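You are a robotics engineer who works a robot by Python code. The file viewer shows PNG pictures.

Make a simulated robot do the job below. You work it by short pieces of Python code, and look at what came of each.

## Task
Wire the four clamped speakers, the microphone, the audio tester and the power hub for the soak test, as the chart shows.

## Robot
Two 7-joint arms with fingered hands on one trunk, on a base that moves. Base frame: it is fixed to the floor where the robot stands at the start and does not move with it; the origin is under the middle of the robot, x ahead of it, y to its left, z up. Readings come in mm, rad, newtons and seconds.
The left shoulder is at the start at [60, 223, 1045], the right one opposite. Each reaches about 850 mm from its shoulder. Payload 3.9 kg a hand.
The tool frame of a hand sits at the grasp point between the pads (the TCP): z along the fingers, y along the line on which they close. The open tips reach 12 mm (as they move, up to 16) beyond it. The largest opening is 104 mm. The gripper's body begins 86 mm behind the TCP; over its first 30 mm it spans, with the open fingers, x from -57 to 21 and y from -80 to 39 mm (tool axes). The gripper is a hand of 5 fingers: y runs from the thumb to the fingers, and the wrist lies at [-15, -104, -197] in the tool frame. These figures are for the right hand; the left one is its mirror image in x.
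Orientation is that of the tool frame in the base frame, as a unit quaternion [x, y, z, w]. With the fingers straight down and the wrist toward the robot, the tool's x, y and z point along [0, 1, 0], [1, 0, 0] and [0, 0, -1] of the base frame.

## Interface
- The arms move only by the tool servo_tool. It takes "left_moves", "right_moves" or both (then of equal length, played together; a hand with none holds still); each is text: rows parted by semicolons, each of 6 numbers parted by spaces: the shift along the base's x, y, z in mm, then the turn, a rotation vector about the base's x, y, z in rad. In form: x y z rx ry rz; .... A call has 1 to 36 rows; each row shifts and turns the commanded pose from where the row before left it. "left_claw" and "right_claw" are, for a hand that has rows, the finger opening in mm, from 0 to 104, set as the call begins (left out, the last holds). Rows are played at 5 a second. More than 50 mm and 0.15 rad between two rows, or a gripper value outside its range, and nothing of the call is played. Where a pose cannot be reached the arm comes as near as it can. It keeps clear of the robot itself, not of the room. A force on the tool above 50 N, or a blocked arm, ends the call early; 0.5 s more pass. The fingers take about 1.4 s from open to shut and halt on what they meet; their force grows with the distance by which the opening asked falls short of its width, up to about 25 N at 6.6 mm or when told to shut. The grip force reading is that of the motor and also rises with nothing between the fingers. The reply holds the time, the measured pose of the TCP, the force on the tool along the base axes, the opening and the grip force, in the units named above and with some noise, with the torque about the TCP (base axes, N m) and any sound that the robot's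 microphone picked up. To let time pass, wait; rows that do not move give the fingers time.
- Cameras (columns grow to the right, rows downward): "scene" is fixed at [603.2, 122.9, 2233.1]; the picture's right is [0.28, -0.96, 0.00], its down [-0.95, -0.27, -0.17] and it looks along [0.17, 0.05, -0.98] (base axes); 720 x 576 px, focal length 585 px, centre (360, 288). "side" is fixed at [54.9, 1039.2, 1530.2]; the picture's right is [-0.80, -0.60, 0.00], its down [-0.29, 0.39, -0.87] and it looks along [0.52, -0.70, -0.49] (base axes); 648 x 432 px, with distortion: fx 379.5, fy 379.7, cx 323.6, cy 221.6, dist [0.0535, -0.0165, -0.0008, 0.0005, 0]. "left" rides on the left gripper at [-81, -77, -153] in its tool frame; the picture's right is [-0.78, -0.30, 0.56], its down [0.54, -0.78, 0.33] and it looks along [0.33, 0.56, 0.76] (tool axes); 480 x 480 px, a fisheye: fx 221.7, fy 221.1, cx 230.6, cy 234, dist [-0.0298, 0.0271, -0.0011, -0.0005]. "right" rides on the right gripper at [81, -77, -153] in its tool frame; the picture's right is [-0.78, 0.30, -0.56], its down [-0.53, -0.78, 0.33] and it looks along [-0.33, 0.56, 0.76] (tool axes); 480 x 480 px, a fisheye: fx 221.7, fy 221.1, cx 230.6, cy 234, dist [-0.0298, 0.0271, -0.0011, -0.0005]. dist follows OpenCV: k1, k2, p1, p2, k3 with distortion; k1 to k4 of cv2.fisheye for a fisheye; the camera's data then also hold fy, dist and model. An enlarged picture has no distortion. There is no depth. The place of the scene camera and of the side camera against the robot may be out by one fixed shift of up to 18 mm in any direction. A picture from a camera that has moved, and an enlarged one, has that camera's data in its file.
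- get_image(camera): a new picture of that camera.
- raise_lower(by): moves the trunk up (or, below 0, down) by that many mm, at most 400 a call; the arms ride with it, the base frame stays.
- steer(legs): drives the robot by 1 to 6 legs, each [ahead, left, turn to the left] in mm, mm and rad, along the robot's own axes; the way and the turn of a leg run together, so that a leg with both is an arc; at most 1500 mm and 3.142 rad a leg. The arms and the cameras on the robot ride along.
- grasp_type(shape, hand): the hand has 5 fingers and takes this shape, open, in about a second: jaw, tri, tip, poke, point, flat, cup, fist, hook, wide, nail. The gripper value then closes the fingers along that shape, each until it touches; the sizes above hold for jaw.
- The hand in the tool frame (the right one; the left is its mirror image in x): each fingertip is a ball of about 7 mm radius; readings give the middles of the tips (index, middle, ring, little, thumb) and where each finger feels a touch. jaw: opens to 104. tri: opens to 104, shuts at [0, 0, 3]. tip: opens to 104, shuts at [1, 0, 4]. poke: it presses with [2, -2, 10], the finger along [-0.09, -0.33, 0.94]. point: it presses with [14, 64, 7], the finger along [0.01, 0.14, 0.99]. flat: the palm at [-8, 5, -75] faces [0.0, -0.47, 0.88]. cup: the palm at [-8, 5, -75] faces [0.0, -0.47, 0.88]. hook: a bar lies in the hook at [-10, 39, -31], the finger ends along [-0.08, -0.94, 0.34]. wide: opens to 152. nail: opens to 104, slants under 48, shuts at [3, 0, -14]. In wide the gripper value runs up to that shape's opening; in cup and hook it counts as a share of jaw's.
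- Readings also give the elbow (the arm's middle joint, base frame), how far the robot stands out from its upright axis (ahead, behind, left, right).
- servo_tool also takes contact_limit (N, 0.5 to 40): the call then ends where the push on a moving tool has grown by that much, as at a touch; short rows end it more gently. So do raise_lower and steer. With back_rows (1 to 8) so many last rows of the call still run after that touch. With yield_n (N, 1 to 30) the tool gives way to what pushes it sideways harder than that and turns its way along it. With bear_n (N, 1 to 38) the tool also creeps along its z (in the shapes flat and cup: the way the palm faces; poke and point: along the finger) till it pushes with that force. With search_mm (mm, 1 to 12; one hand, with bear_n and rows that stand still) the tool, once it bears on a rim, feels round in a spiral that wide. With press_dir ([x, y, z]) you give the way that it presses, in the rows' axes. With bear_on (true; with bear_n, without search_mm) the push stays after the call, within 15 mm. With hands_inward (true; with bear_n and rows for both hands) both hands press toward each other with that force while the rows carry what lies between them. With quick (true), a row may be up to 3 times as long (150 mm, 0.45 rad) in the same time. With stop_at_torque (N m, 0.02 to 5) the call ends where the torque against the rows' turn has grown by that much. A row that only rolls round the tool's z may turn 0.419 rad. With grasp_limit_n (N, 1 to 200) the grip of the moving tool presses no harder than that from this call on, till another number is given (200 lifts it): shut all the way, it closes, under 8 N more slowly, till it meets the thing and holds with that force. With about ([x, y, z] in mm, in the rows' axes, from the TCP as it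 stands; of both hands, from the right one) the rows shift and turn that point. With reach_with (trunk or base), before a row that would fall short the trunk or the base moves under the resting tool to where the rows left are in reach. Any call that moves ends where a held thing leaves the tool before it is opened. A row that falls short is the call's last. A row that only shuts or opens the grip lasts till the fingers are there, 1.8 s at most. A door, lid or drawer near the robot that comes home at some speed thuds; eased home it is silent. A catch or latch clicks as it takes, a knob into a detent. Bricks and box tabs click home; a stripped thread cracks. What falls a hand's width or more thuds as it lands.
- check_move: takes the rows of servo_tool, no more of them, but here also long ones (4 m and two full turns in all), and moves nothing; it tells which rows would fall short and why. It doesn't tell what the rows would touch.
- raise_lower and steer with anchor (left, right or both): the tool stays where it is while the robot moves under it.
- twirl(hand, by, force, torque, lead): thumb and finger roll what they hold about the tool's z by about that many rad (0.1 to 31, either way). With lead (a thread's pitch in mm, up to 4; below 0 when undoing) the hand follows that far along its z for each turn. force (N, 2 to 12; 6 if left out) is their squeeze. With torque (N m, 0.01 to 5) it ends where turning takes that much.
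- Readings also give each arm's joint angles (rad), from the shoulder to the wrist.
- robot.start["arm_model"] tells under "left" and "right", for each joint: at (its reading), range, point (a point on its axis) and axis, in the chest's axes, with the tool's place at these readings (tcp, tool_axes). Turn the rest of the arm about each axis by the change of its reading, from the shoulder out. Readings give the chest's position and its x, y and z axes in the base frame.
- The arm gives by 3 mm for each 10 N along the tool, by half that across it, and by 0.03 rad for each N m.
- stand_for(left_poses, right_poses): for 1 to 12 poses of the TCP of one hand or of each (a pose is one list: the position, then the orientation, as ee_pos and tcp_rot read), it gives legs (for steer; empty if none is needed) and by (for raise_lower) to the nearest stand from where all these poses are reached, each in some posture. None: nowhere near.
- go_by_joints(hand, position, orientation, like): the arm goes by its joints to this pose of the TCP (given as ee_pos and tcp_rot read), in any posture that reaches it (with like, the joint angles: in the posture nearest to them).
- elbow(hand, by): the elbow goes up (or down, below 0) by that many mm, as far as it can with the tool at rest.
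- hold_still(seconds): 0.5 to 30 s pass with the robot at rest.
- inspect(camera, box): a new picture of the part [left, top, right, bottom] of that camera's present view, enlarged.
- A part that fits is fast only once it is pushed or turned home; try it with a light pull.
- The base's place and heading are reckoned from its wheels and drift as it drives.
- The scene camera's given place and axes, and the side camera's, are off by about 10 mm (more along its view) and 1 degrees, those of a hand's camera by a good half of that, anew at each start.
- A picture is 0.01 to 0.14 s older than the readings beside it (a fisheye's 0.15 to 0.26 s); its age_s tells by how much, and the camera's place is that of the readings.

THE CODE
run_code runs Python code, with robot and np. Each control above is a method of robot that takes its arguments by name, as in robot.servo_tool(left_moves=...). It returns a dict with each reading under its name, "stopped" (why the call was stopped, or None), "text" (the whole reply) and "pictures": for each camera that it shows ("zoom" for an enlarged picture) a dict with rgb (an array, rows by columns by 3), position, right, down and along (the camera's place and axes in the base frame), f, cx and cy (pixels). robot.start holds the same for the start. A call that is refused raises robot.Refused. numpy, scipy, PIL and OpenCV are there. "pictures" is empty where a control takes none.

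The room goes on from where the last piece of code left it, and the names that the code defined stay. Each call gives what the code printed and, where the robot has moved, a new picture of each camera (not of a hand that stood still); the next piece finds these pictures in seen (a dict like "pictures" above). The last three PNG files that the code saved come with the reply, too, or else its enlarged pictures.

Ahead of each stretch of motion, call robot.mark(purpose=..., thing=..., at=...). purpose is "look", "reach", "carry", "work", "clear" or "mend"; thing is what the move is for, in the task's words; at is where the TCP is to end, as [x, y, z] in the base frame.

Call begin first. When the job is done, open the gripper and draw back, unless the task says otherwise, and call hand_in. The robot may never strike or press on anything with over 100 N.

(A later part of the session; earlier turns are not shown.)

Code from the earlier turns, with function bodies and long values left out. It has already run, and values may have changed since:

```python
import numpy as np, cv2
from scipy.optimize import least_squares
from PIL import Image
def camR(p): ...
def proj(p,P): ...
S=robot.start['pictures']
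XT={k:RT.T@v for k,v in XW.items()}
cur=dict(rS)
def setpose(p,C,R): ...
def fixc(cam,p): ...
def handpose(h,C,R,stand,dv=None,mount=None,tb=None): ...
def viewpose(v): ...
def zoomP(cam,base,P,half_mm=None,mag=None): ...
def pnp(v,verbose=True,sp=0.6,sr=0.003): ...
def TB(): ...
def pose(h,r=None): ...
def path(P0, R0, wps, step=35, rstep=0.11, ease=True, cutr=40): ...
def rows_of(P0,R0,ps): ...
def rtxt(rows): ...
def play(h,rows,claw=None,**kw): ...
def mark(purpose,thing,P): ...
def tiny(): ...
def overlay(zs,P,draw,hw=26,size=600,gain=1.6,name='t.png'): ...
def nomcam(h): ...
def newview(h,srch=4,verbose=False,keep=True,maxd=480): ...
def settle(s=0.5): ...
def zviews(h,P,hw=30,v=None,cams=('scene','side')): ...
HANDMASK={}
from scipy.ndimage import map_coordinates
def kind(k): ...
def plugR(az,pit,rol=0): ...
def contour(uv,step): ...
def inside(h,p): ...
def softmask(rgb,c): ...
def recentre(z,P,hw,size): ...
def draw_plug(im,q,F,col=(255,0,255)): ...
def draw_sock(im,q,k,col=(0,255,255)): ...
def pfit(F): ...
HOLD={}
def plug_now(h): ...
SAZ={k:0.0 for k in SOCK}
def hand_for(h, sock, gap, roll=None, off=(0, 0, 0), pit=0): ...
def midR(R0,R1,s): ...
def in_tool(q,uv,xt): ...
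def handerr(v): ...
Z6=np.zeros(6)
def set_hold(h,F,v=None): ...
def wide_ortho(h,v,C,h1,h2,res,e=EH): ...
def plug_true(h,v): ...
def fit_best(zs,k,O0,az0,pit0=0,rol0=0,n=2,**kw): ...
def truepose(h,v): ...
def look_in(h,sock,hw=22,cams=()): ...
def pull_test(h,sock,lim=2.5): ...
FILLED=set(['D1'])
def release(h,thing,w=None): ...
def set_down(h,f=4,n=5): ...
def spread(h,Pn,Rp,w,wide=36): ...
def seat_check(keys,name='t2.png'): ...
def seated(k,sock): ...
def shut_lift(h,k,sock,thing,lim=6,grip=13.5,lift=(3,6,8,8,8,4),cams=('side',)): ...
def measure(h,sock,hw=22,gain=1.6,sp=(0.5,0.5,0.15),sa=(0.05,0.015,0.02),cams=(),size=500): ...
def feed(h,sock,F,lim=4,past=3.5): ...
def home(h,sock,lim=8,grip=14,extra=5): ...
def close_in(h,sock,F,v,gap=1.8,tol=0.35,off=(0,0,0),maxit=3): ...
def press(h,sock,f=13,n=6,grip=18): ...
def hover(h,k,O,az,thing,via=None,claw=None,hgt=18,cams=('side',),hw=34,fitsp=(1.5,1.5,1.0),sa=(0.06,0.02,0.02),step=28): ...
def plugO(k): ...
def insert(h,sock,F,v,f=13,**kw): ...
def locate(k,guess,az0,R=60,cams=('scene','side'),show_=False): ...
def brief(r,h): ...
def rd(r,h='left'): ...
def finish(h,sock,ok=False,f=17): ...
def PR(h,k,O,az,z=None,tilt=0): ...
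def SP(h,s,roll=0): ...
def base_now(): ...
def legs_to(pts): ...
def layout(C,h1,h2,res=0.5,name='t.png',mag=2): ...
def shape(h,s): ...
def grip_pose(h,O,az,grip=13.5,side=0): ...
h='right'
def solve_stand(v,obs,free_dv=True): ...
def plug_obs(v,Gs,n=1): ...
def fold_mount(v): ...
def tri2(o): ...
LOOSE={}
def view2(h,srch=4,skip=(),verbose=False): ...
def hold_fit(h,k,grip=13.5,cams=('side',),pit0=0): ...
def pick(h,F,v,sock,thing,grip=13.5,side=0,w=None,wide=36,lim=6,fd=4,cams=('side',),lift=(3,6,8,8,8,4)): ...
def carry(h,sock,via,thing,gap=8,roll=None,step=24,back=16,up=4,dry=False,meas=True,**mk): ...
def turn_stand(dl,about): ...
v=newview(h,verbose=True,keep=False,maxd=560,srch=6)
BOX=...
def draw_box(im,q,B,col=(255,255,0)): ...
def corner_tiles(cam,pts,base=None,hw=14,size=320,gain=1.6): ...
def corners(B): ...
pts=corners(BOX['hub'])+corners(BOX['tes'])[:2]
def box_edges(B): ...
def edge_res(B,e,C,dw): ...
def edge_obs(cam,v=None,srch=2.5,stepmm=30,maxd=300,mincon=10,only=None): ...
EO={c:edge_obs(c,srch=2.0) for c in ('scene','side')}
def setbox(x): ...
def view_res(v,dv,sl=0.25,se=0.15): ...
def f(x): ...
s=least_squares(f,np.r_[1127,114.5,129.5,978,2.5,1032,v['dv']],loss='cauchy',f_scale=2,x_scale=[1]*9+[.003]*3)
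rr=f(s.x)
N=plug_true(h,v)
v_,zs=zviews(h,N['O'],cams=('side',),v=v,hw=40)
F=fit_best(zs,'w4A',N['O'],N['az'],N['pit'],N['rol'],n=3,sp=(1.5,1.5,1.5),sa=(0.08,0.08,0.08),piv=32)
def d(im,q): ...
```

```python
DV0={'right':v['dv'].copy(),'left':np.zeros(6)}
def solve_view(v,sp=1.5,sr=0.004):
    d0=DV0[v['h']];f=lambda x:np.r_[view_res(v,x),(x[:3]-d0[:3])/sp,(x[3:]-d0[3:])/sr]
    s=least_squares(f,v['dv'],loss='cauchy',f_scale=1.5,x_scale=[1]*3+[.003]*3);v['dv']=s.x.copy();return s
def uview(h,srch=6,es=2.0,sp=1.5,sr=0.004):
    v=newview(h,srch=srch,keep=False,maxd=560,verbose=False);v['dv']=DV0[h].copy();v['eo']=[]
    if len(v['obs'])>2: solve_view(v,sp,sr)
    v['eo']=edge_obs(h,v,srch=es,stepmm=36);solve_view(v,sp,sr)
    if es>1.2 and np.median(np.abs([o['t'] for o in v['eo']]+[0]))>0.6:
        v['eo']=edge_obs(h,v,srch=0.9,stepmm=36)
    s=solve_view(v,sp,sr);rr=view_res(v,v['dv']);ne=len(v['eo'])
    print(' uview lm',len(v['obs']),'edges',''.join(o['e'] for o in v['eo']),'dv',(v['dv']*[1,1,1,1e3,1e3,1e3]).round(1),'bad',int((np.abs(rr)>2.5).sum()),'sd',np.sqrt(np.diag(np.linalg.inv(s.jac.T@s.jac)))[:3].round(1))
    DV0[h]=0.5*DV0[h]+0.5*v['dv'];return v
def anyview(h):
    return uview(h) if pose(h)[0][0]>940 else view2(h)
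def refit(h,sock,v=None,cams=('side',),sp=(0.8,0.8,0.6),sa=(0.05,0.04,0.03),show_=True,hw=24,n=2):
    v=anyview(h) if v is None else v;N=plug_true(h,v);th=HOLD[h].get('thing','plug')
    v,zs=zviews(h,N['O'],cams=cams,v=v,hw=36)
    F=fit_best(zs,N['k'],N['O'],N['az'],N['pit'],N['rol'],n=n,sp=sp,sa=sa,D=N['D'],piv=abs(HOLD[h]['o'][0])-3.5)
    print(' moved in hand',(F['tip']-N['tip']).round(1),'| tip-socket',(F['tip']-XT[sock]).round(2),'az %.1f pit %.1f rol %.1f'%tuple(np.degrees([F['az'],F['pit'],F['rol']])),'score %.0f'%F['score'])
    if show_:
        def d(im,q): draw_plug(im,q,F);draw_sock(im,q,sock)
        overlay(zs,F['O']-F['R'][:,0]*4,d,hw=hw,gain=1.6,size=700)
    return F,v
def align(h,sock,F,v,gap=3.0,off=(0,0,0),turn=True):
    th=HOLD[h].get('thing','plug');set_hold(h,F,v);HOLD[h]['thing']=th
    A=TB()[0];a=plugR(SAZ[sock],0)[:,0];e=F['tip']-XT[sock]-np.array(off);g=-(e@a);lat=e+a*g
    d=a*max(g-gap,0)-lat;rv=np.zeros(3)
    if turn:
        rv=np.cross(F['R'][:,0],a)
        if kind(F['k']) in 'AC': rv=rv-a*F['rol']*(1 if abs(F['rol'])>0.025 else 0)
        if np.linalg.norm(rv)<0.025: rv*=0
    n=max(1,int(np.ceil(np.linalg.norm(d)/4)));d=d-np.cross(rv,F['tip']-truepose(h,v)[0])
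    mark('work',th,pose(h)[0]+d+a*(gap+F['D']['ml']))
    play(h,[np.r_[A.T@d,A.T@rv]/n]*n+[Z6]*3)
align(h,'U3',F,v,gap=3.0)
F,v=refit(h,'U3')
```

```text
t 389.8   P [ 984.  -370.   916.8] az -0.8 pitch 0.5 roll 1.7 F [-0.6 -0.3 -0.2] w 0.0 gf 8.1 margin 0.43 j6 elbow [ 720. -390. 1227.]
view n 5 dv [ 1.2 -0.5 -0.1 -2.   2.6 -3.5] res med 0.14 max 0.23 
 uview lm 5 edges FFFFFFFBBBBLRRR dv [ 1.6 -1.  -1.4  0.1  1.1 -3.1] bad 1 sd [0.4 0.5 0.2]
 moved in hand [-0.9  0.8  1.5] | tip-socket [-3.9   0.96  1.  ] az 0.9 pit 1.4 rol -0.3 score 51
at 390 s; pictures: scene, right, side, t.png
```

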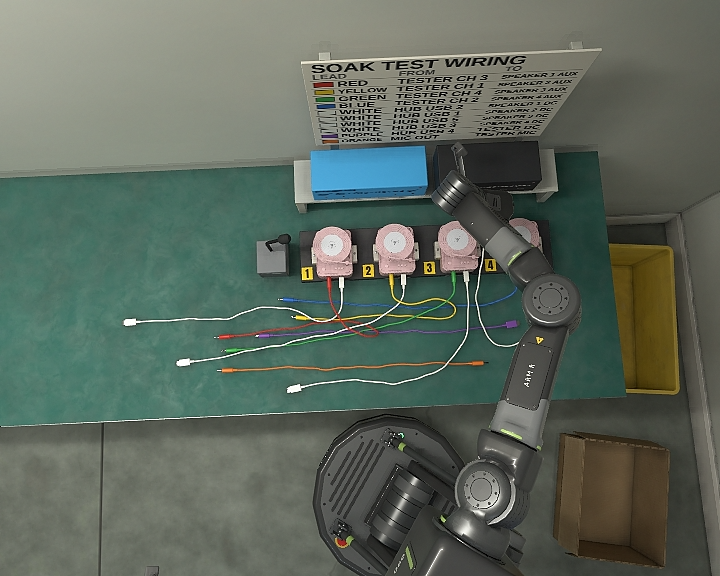

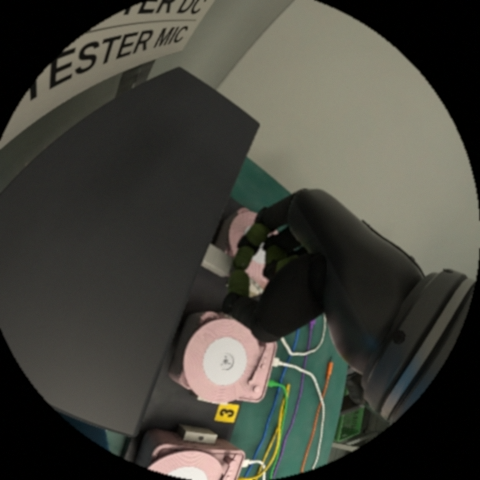

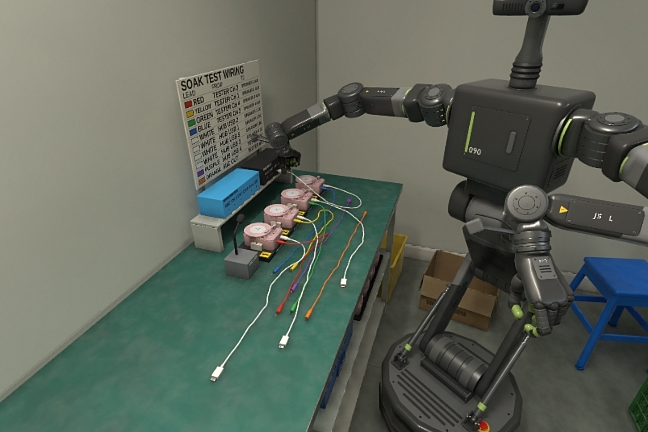

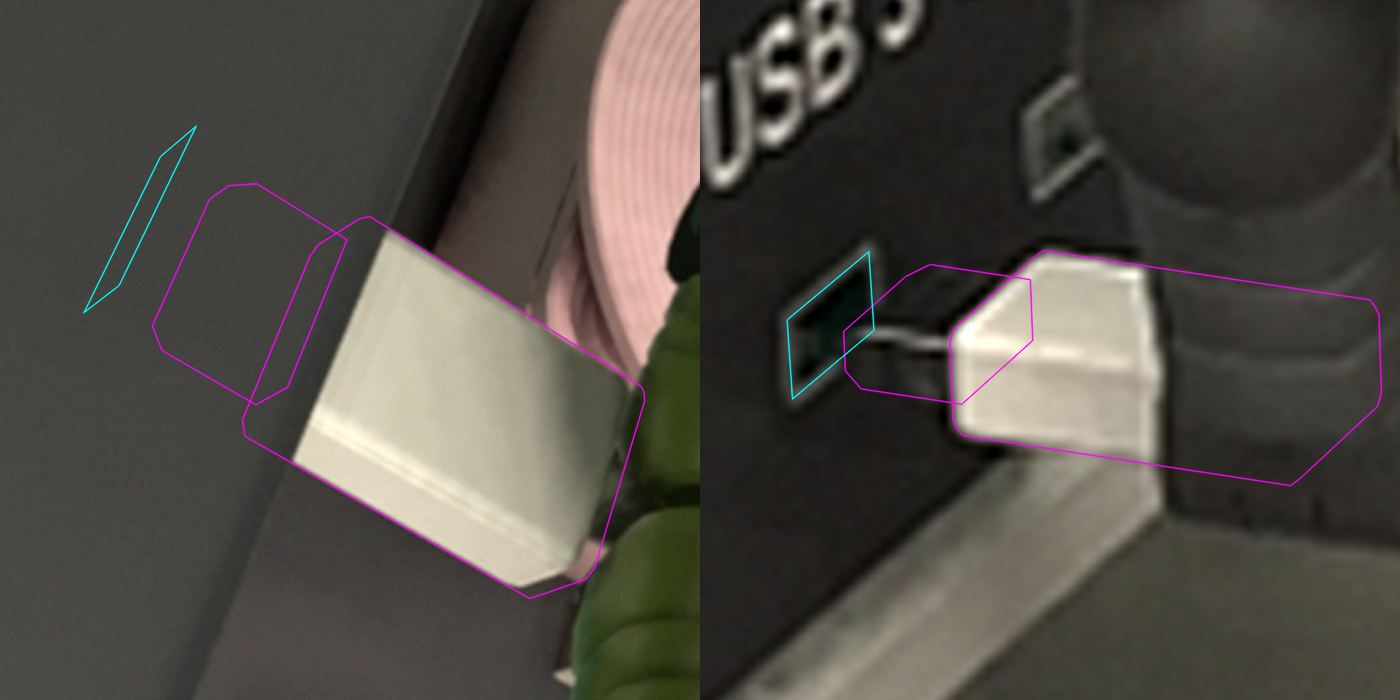

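```python
def feed2(h,sock,F,v,lat=None,lim=4,gap=None):
    th=HOLD[h].get('thing','plug');set_hold(h,F,v);HOLD[h]['thing']=th
    A=TB()[0];a=plugR(SAZ[sock],0)[:,0];e=F['tip']-XT[sock];g=-(e@a) if gap is None else gap;ml=F['D']['ml']
    lat=(e-a*(e@a)) if lat is None else np.array(lat,float)
    HOLD[h]['home']=pose(h)[0]@a+g+ml
    n1=int(round(g+4));n2=int(round(max(ml-5,1)/1.5));m=max(1,min(2,int(g-0.8)))
    rows=[np.r_[A.T@(a-(lat/m if i<m else 0)),0,0,0] for i in range(n1)]+[np.r_[A.T@a*1.5,0,0,0]]*n2+[Z6]
    r=play(h,rows,contact_limit=lim);rd(r,h)
    dep=pose(h)[0]@a-HOLD[h]['home']+ml;print('depth by hand %.1f'%dep);return dep,'snap' in r['text']
dep,sn=feed2(h,'U3',F,v,lat=(0,0.4,0.7),gap=3.5)
settle()
F2,v2=refit(h,'U3',sp=(1.5,0.8,0.6))
```

```text
t 392.1 stopped in row 9 (right hand): the force on the tool changed  P [ 989.6 -369.2  915.2] az -0.8 pitch 0.6 roll 1.7 F [-1.3  0.8  0. ] w 0.0 gf 7.5 margin 0.43 j6 elbow [ 721. -382. 1221.]
    touch: [[3.6, 1.2, -10.0], -, -, -, [2.7, -3.9, -8.8]]
depth by hand 2.1
view n 5 dv [ 2.2 -0.4 -0.1 -2.1  3.2 -3.9] res med 0.18 max 0.26 
 uview lm 5 edges FFFFFFBBBBLRRR dv [ 3.2 -0.9 -1.5  0.1 -0.9 -3.2] bad 2 sd [0.4 0.5 0.2]
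 moved in hand [ 0.4 -1.2 -0.3] | tip-socket [ 2.26 -0.78 -0.25] az -0.5 pit 2.6 rol -0.5 score 42
at 393 s; pictures: scene, right, side, t.png
```

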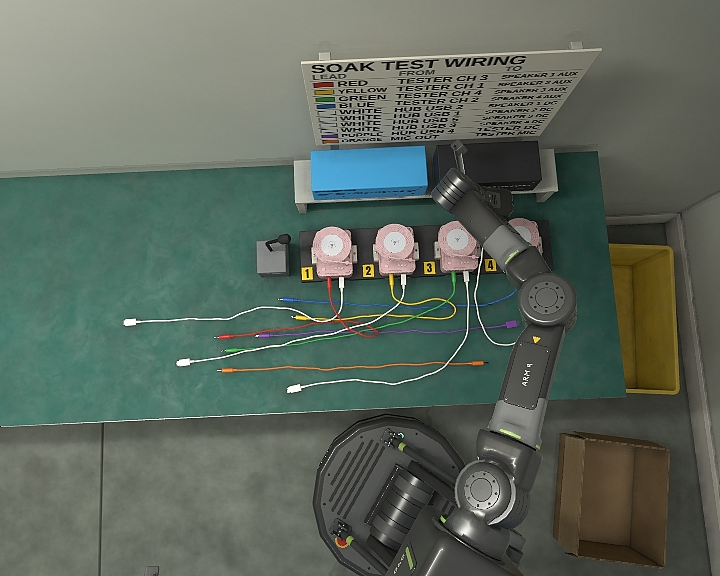

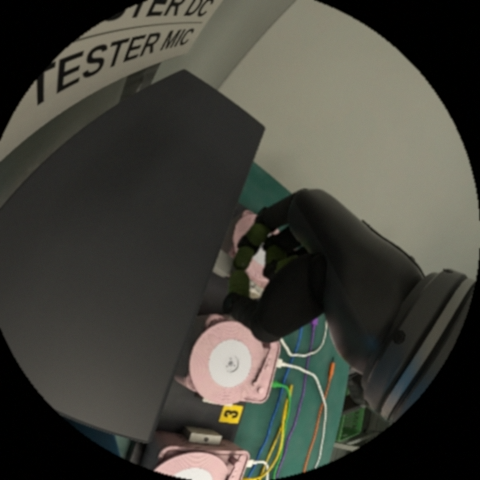

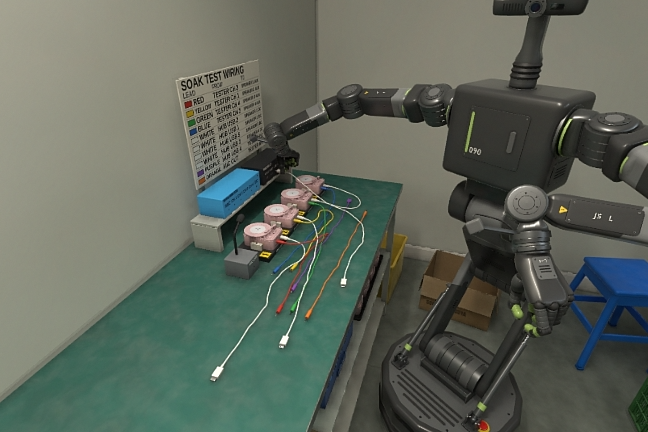

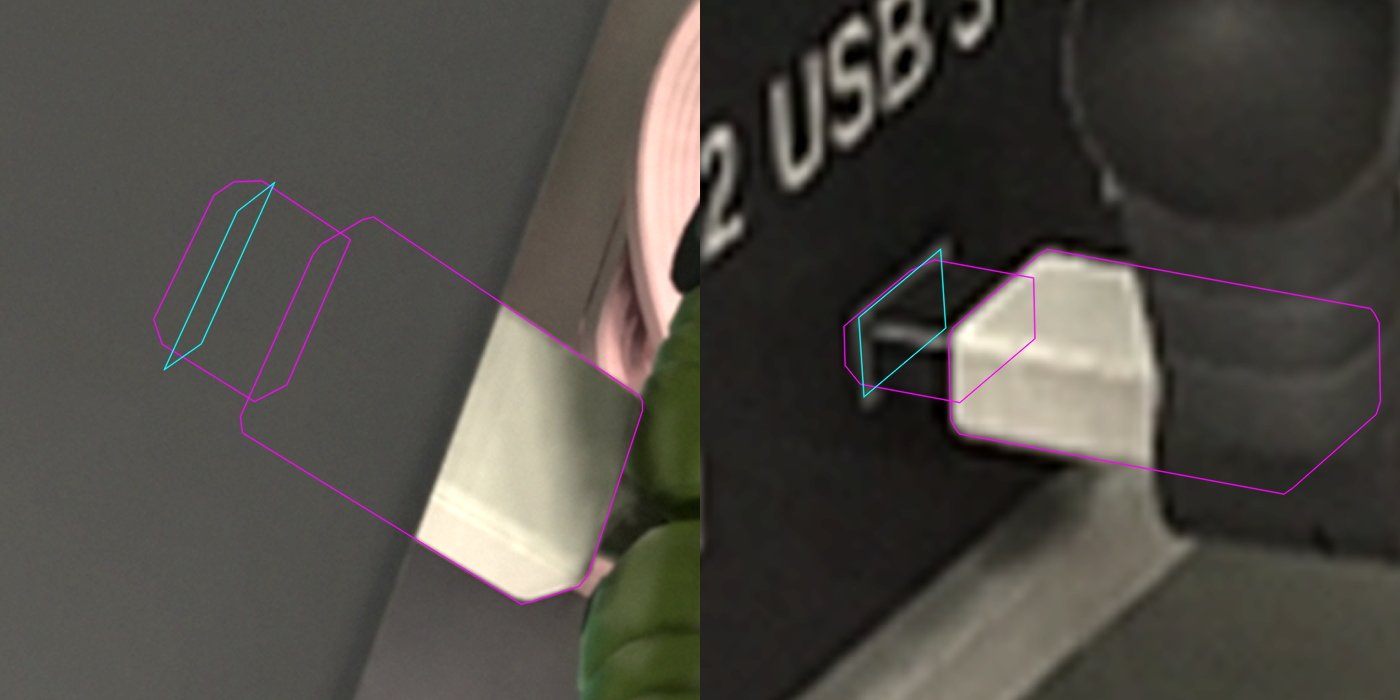

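```python
ok=press(h,'U3',15,n=10,grip=25);print(ok,cur['right_fingertips'])
F2,v2=refit(h,'U3',sp=(2.5,1.0,1.0),sa=(0.08,0.1,0.05))
```

```text
t 394.9  heard: snap  P [ 997.2 -369.8  917.7] az -0.8 pitch 0.5 roll 1.7 F [-9.4 -0.2 -0.2] w 0.0 gf 25.2 margin 0.43 j6 elbow [ 724. -377. 1214.]
    mean force: [-7.58, -2.47, 0.02] touch: [[3.0, 0.5, -8.8], -, -, -, [2.9, -2.8, -8.6]]
to home -0.7
True [[4.2, 5.6, -13.3], [-10.1, -2.2, -59.4], [-24.9, -4.3, -65.1], [-36.5, -6.7, -71.0], [1.3, -8.0, -15.2]]
view n 5 dv [ 3.1 -0.5  0.1 -1.4  2.9 -2.4] res med 0.23 max 0.29 
 uview lm 5 edges FFFFFFFBBBBBLRRR dv [ 3.9 -0.9 -0.9  0.1  0.5 -1.3] bad 2 sd [0.4 0.5 0.2]
 moved in hand [-0.5  0.8 -1.2] | tip-socket [7.89 0.94 0.27] az 2.9 pit 0.1 rol -1.6 score 35
at 395 s; pictures: scene, right, side, t.png
```

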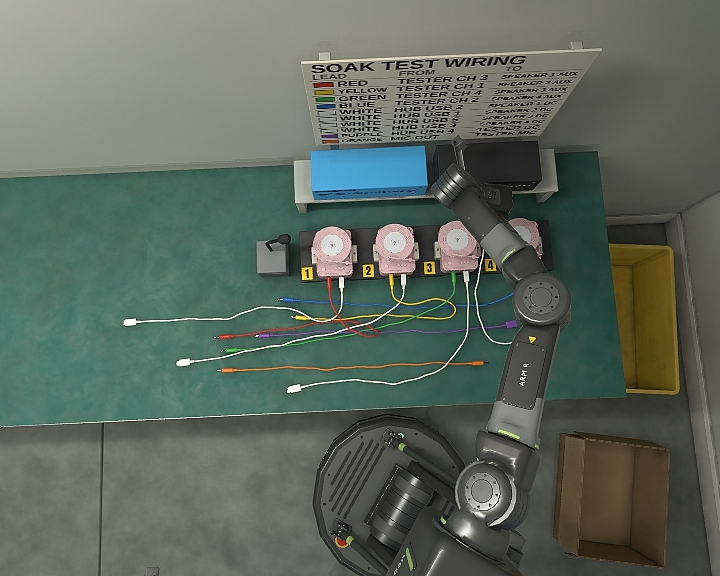

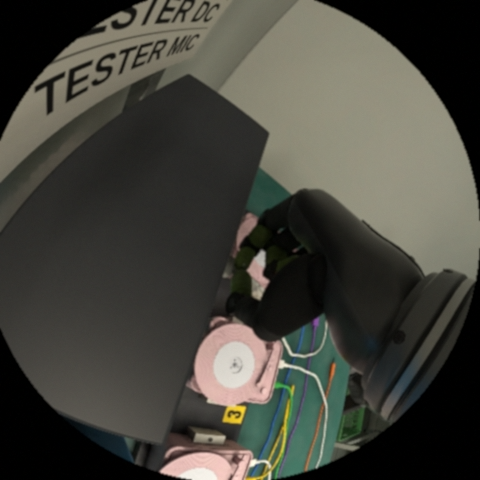

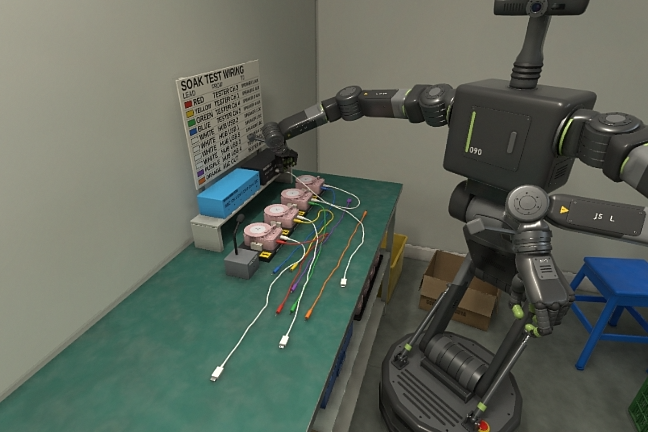

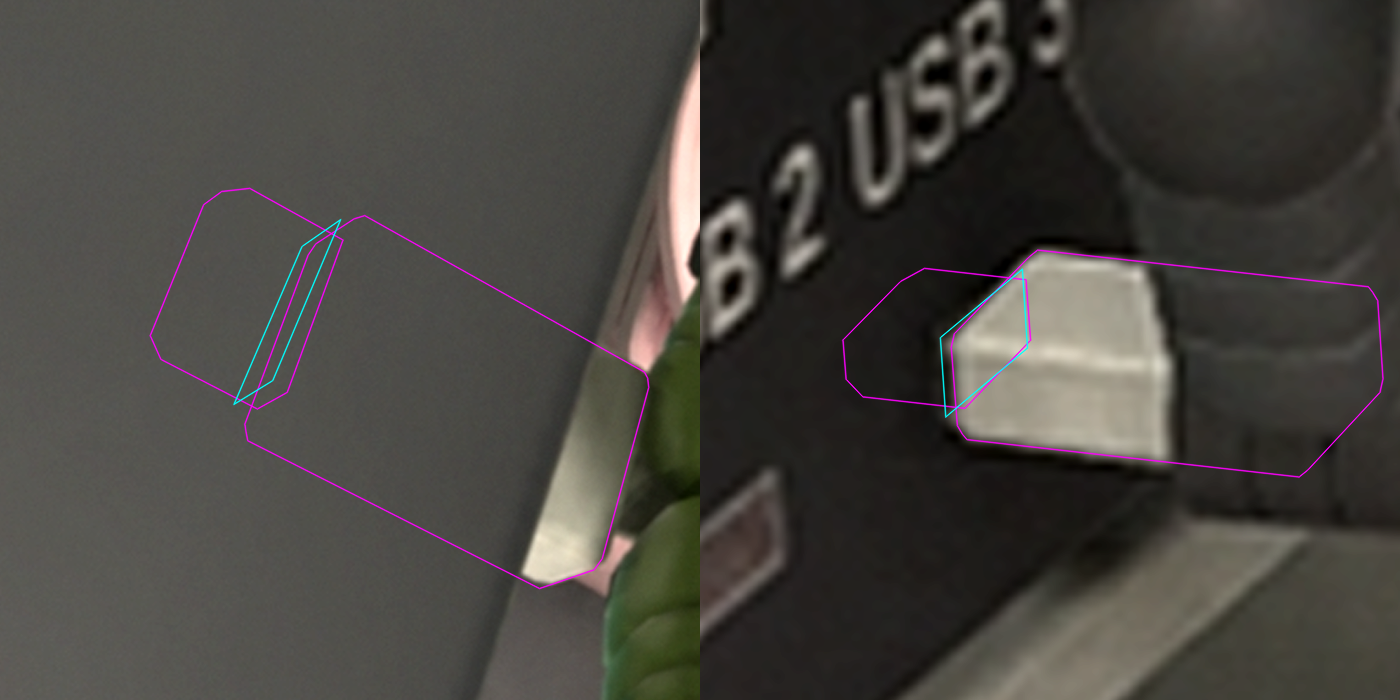

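```python
press(h,'U3',15,n=4,grip=25)
d_,f_=pull_test(h,'U3',2.0)
if d_>-6.5 and f_>0.8:
    FILLED.add('U3');release(h,'white lead 4',w=16)
    F2,v2=refit(h,'U3',sp=(2.5,1.0,1.0),sa=(0.08,0.1,0.05))
G3=locate('w3A',(600,100),1.57,show_=True)
```

```text
t 395.9   P [ 997.4 -369.5  917.5] az -1.0 pitch 0.6 roll 1.8 F [-12.6  -0.2   1.5] w 0.0 gf 24.7 margin 0.43 j6 elbow [ 724. -375. 1215.]
    mean force: [-10.9, -3.77, 0.24] touch: [[2.3, 1.0, -9.6], -, -, -, [2.3, -3.1, -9.3]]
to home -0.9
t 397.1   P [ 995.7 -368.2  915.6] az -0.9 pitch 0.7 roll 1.7 F [6.  0.1 2. ] w 0.0 gf 24.8 margin 0.43 j6 elbow [ 722. -381. 1220.]
    mean force: [-1.41, -0.35, 1.09] touch: [[3.4, 0.8, -9.9], -, -, -, [3.1, -2.9, -9.0]]
pull: moved -1.7 force 6.0
t 398.1   P [ 994.7 -369.8  916.3] az -0.9 pitch 0.6 roll 1.6 F [-0.2 -0.5 -0.7] w 16.3 gf 0.0 margin 0.43 j6 elbow [ 722. -379. 1218.]
view n 6 dv [ 2.9 -1.  -0.1 -2.1  2.3 -3.2] res med 0.18 max 0.19 
 uview lm 6 edges FFFFFFBBBBLRRR dv [ 3.3 -1.5 -1.6  0.1  1.7 -1.5] bad 3 sd [0.4 0.5 0.2]
 moved in hand [ 2.  -0.2 -0.6] | tip-socket [ 8.75 -0.15  0.18] az 0.8 pit 1.3 rol -3.3 score 32
 plug O [598.4 112.4 807. ] tip [596.86 121.25 807.59] az 100.2 pit 3.6 rol -0.8 score 108
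at 398 s; pictures: scene, right, side, t.png, t3.png
```

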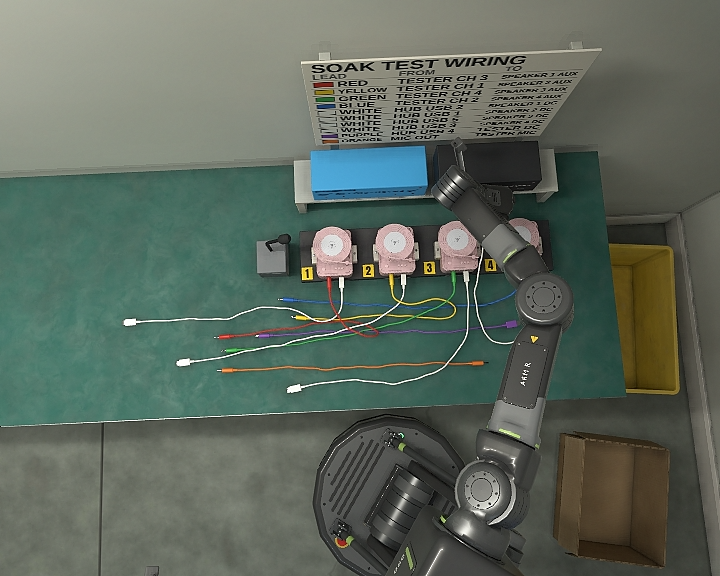

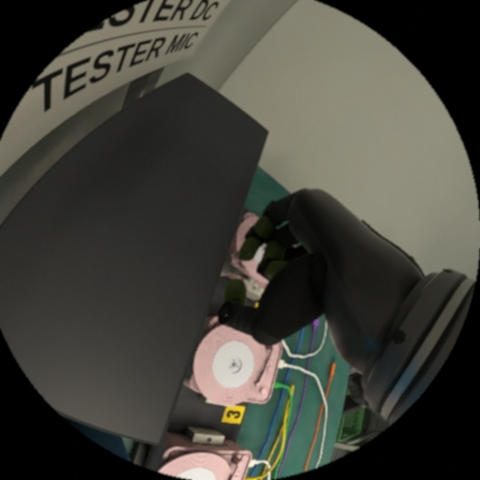

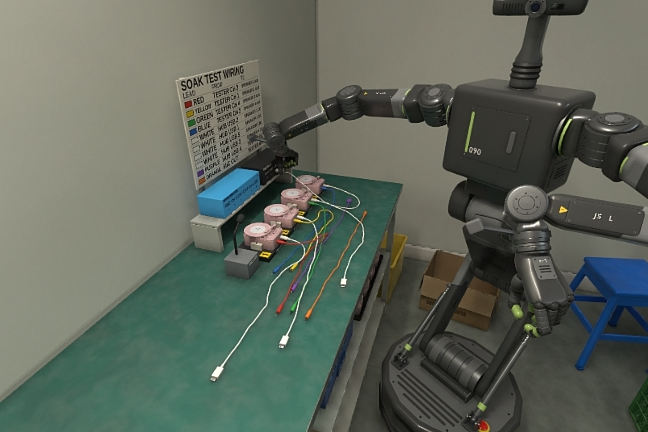

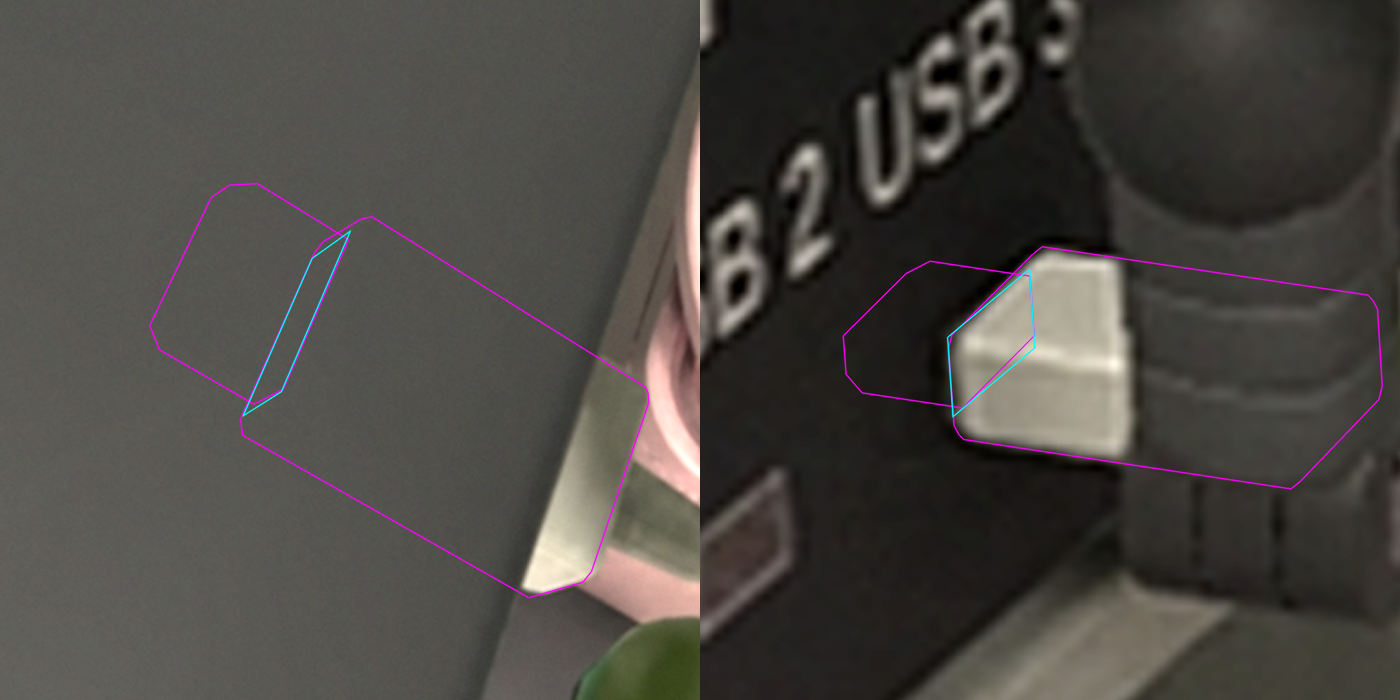

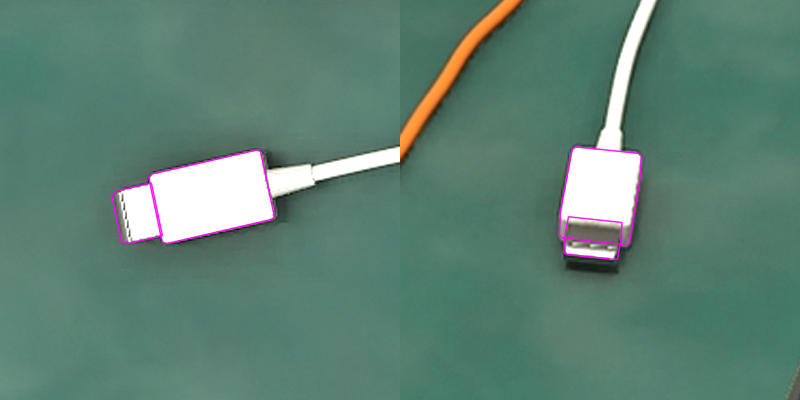

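```python
def view2(h,srch=4,skip=(),verbose=False):
    v=newview(h,srch=srch,keep=False,maxd=560)
    if len(v['obs'])<9 and LOOSE:
        C_,R_=viewpose(v);p=setpose(dict(v['pic']),C_,R_);Gs={}
        for k,G in LOOSE.items():
            e=G['O']-C_;dist=np.linalg.norm(e)
            if k in skip or dist>420 or (R_@e)[2]/dist<0.4: continue
            u=proj(p,G['O'])[0].astype(int)
            if HANDMASK[h][min(max(u[1],0),479),min(max(u[0],0),479)]: continue
            Gs[k]=G
        for k,(P,d) in plug_obs(v,Gs).items(): XT['P'+k]=P;v['obs']['P'+k]=d
        pnp(v,verbose=True,sp=1.2,sr=0.005)
    return v
def moveT(h,wps,claw=None,step=36,still=3,dry=False,rstep=0.13,**kw):
    P0,R0=pose(h);rows=rows_of(P0,R0,path(P0,R0,wps,step,rstep,True,min(60,1.2*step)))
    rr=np.array(rows);k=int(np.ceil(len(rr)/36));chk=[np.r_[rr[i:i+k,:3].sum(0),rr[i:i+k,3:].sum(0)] for i in range(0,len(rr),k)]
    t=robot.check_move(**{h+'_moves':rtxt(chk)})['text'];print(len(rows),'rows',t.split('\n')[0][:500])
    if 'every row' not in t or dry: return None
    if len(rows)+still>36:
        r=play(h,rows[:len(rows)//2],claw=claw,**kw);rows=rows[len(rows)//2:];claw=None
        if r['stopped']: return None
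    return play(h,rows+[Z6]*still,claw=claw,**kw)
def hover2(h,G,thing,via,grip,claw=None,hgt=18,cams=('side',),step=40,dry=False,hw=36):
    k=G['k'];Pn,Rp=grip_pose(h,G['O'],G['az'],grip);P0,R0=pose(h)
    wps=[(np.array(p,float),midR(R0,Rp,s)) for p,s in via]+[(Pn+[0,0,55],Rp),(Pn+[0,0,hgt],Rp)]
    if not dry: mark('reach',thing,Pn)
    r=moveT(h,wps,claw=claw,step=step,dry=dry)
    if r is None or r['stopped']: return None,None
    return hover_fit(h,G,cams,hw)
def hover_fit(h,G,cams=('side',),hw=36,srch=4):
    k=G['k'];v=view2(h,srch=srch);v,zs=zviews(h,G['O'],cams=cams,hw=hw+8,v=v)
    F=fit_best(zs,k,G['O'],G['az'],G['pit'],sp=(1.5,1.5,0.6),sa=(0.05,0.03,0.02));pfit(F);print(' expected',G['O'].round(1),'handerr',handerr(v).round(1))
    overlay(zs,F['O']-F['R'][:,0]*14,lambda im,q:draw_plug(im,q,F),hw=hw,gain=1.1,size=600);return F,v
LOOSE['w3A']=G3
P0,R0=pose(h)
F,v=hover2(h,G3,'white lead 3',[(P0+[-10,0,35],0),((830,-220,985),0.3),((690,10,930),0.75)],32.5,claw=None)
```

```text
20 rows every row is in reach
t 403.5   P [607.3  79.4 809.7] az 100.1 pitch 0.0 roll 0.5 F [0.8 0.8 0.1] w 16.3 gf 0.0 margin 0.23 j5 elbow [ 704. -149. 1127.]
view n 9 dv [-0.3 -0.1 -1.8  1.3  3.9 -2.5] res med 0.30 max 0.51 
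 plug O [598.3 112.4 806.9] tip [596.57 121.16 807.47] az 101.3 pit 3.6 rol -1.4 score 90
 expected [598.4 112.4 807. ] handerr [-0.7  0.4  1.7]
at 403 s; pictures: scene, right, side, t.png
```

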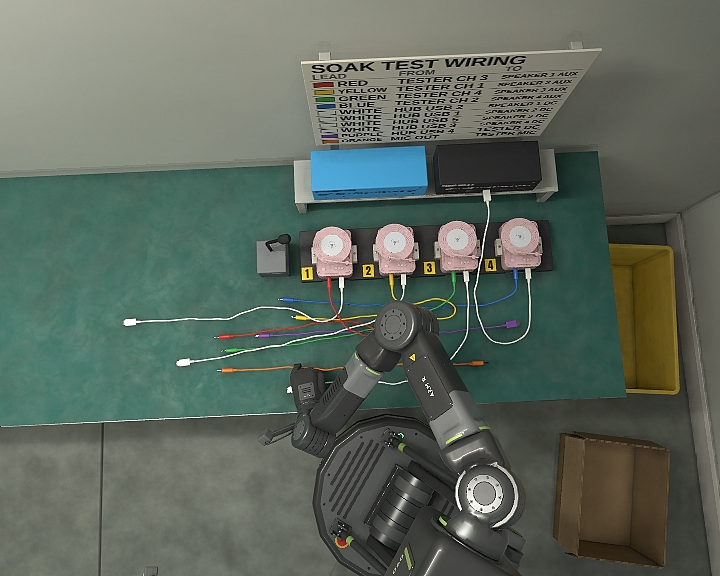

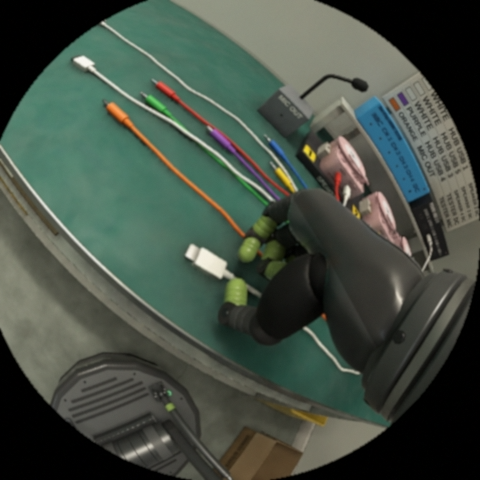

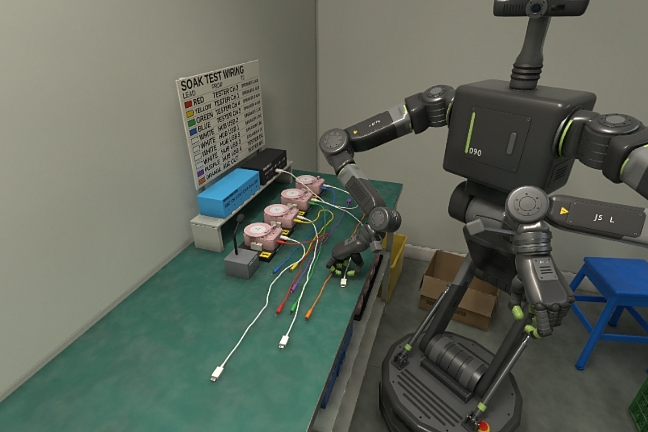

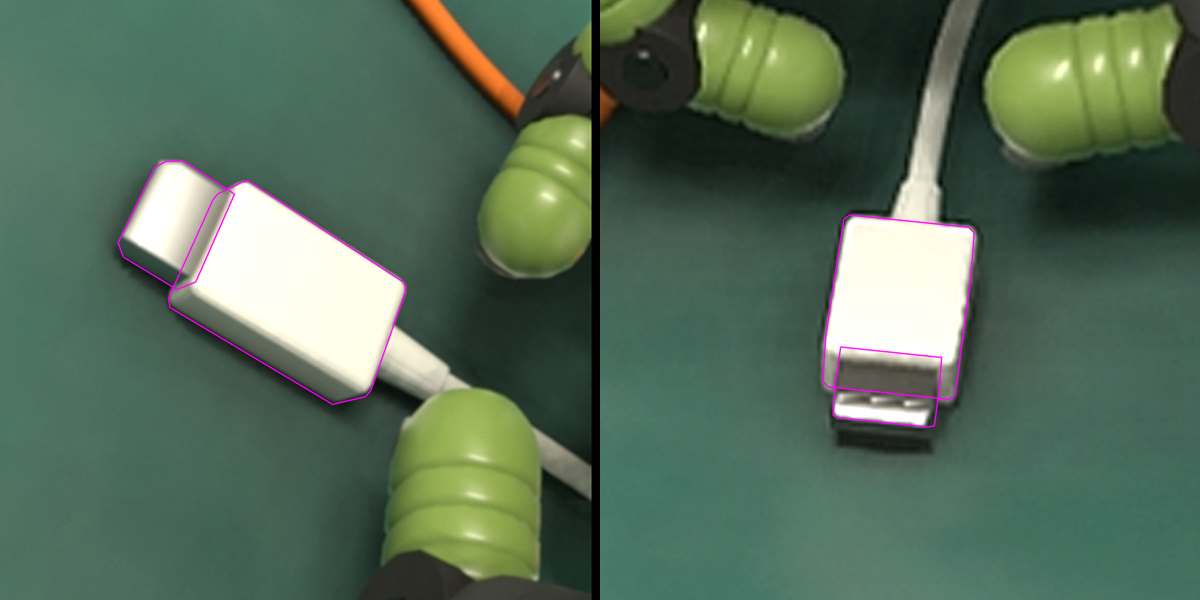

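```python
F=pick(h,F,v,'U5','white lead 3',grip=32.3,w=16,lim=8,lift=(3,6,8,8,6))
```

```text
t 404.9   P [607.4  76.8 795.9] az 101.3 pitch 0.2 roll -0.1 F [ 1.6 -0.6  0.7] w 16.3 gf 0.0 margin 0.20 j5 elbow [ 704. -154. 1126.]
t 406.4   P [605.9  77.3 792.6] az 101.2 pitch 0.3 roll 0.1 F [1.5 0.4 4.2] w 16.8 gf 0.1 margin 0.20 j5 elbow [ 701. -152. 1120.]
    mean force: [0.28, -0.02, 2.48] touch: [[5.6, 16.2, -7.8], -, -, -, [1.2, -16.1, -6.7]]
t 408.2   P [606.2  77.2 792.8] az 101.2 pitch 0.2 roll -0.1 F [2.1 0.5 2.2] w 1.1 gf 5.3 margin 0.20 j5 elbow [ 702. -151. 1119.]
    mean force: [1.14, 0.11, 2.92] touch: [[6.4, 3.9, -9.7], -, -, -, [3.2, -4.3, -12.0]]
t 409.9   P [605.9  77.3 822.7] az 101.8 pitch 0.1 roll -0.3 F [ 0.4 -0.   0. ] w 0.6 gf 4.9 margin 0.24 j5 elbow [ 711. -154. 1136.]
    mean force: [0.02, -0.02, 0.0] touch: [[4.5, -0.1, -11.9], -, -, -, [3.1, -3.8, -11.7]]
view n 9 dv [ 0.2 -0.1 -0.6  1.2  3.  -4.4] res med 0.24 max 0.42 
 plug O [593.5 111.1 834.1] tip [591.02 119.7  834.27] az 106.0 pit 0.8 rol 0.8 score 82
 hold [ 36.6  -5.9 -10.4] [4.2 0.8 0.8]
at 410 s; pictures: scene, right, side, t.png
```

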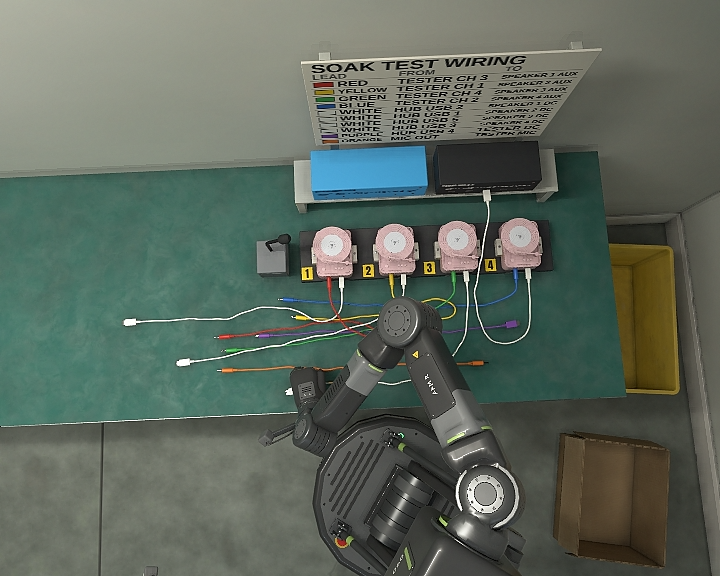

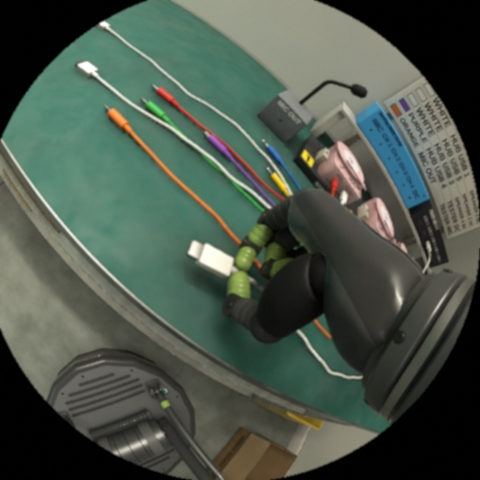

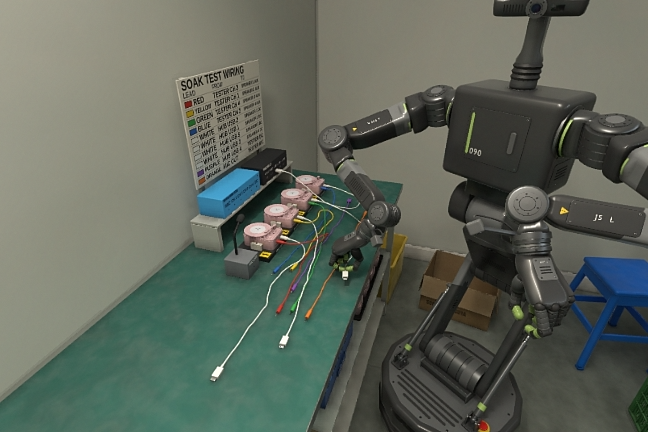

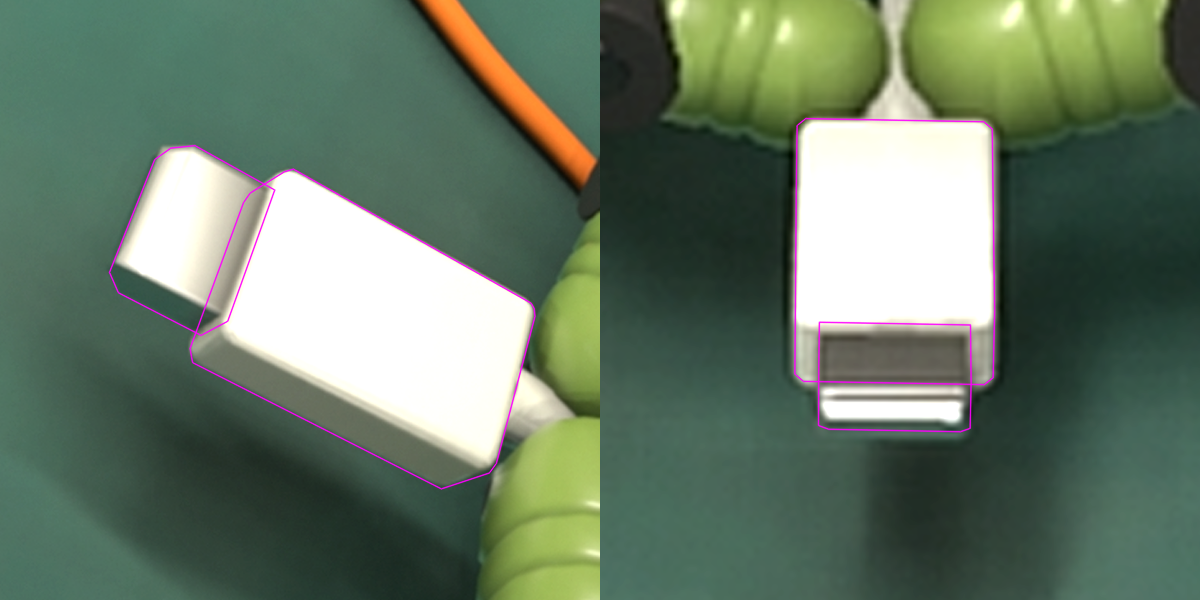

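```python
HE={'right':np.array([-1.5,-1.0,2.5]),'left':np.zeros(3)}
def carry2(h,sock,via,thing,gap=12,roll=None,step=40,back=18,up=5,dry=False,cams=('side',),**fk):
    HOLD[h]['thing']=thing;P0,R0=pose(h);P1,R1=hand_for(h,sock,gap,roll);a=plugR(SAZ[sock],0)[:,0]
    if XT[sock][0]>1000: P1=P1-HE[h]
    wps=[(np.array(p,float),midR(R0,R1,s)) for p,s in via]+[(P1-a*back+[0,0,up],R1),(P1,R1)]
    if not dry: mark('carry',thing,P1)
    r=moveT(h,wps,step=step,still=4,dry=dry,rstep=0.12)
    if r is None or r['stopped']: return None,None
    rd(r,h);v=anyview(h);print(' handerr',handerr(v).round(1))
    if XT[sock][0]>1000: HE[h]=handerr(v)
    return refit(h,sock,v=v,cams=cams,**{**dict(sp=(1.2,1.2,0.8),sa=(0.08,0.07,0.06),n=3),**fk})
F,v=carry2(h,'U5',[((670,0,880),0.3),((800,-200,960),0.85),((895,-420,950),1.0)],'white lead 3')
```

```text
24 rows every row is in reach
t 416.4   P [ 976.4 -449.4  917.1] az -4.6 pitch -1.1 roll 0.7 F [ 0.4  0.2 -0.1] w 0.0 gf 7.9 margin 0.55 j6 elbow [ 710. -417. 1243.]
    mean force: [-0.01, 0.02, -0.14] touch: [[6.2, -0.1, -10.8], -, -, -, [5.0, -5.9, -10.7]]
view n 8 dv [ 2.9 -0.4 -1.   0.1  2.2 -2.8] res med 0.16 max 0.49 
 uview lm 8 edges FFFBBRRR dv [ 3.1 -0.2 -1.7  1.9  1.4 -2.8] bad 0 sd [0.2 0.3 0.3]
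 handerr [-1.8 -0.4  3.4]
 moved in hand [2.  0.1 0. ] | tip-socket [-9.19 -0.56 -0.03] az 0.2 pit 0.1 rol 1.7 score 41
at 417 s; pictures: scene, right, side, t.png
```

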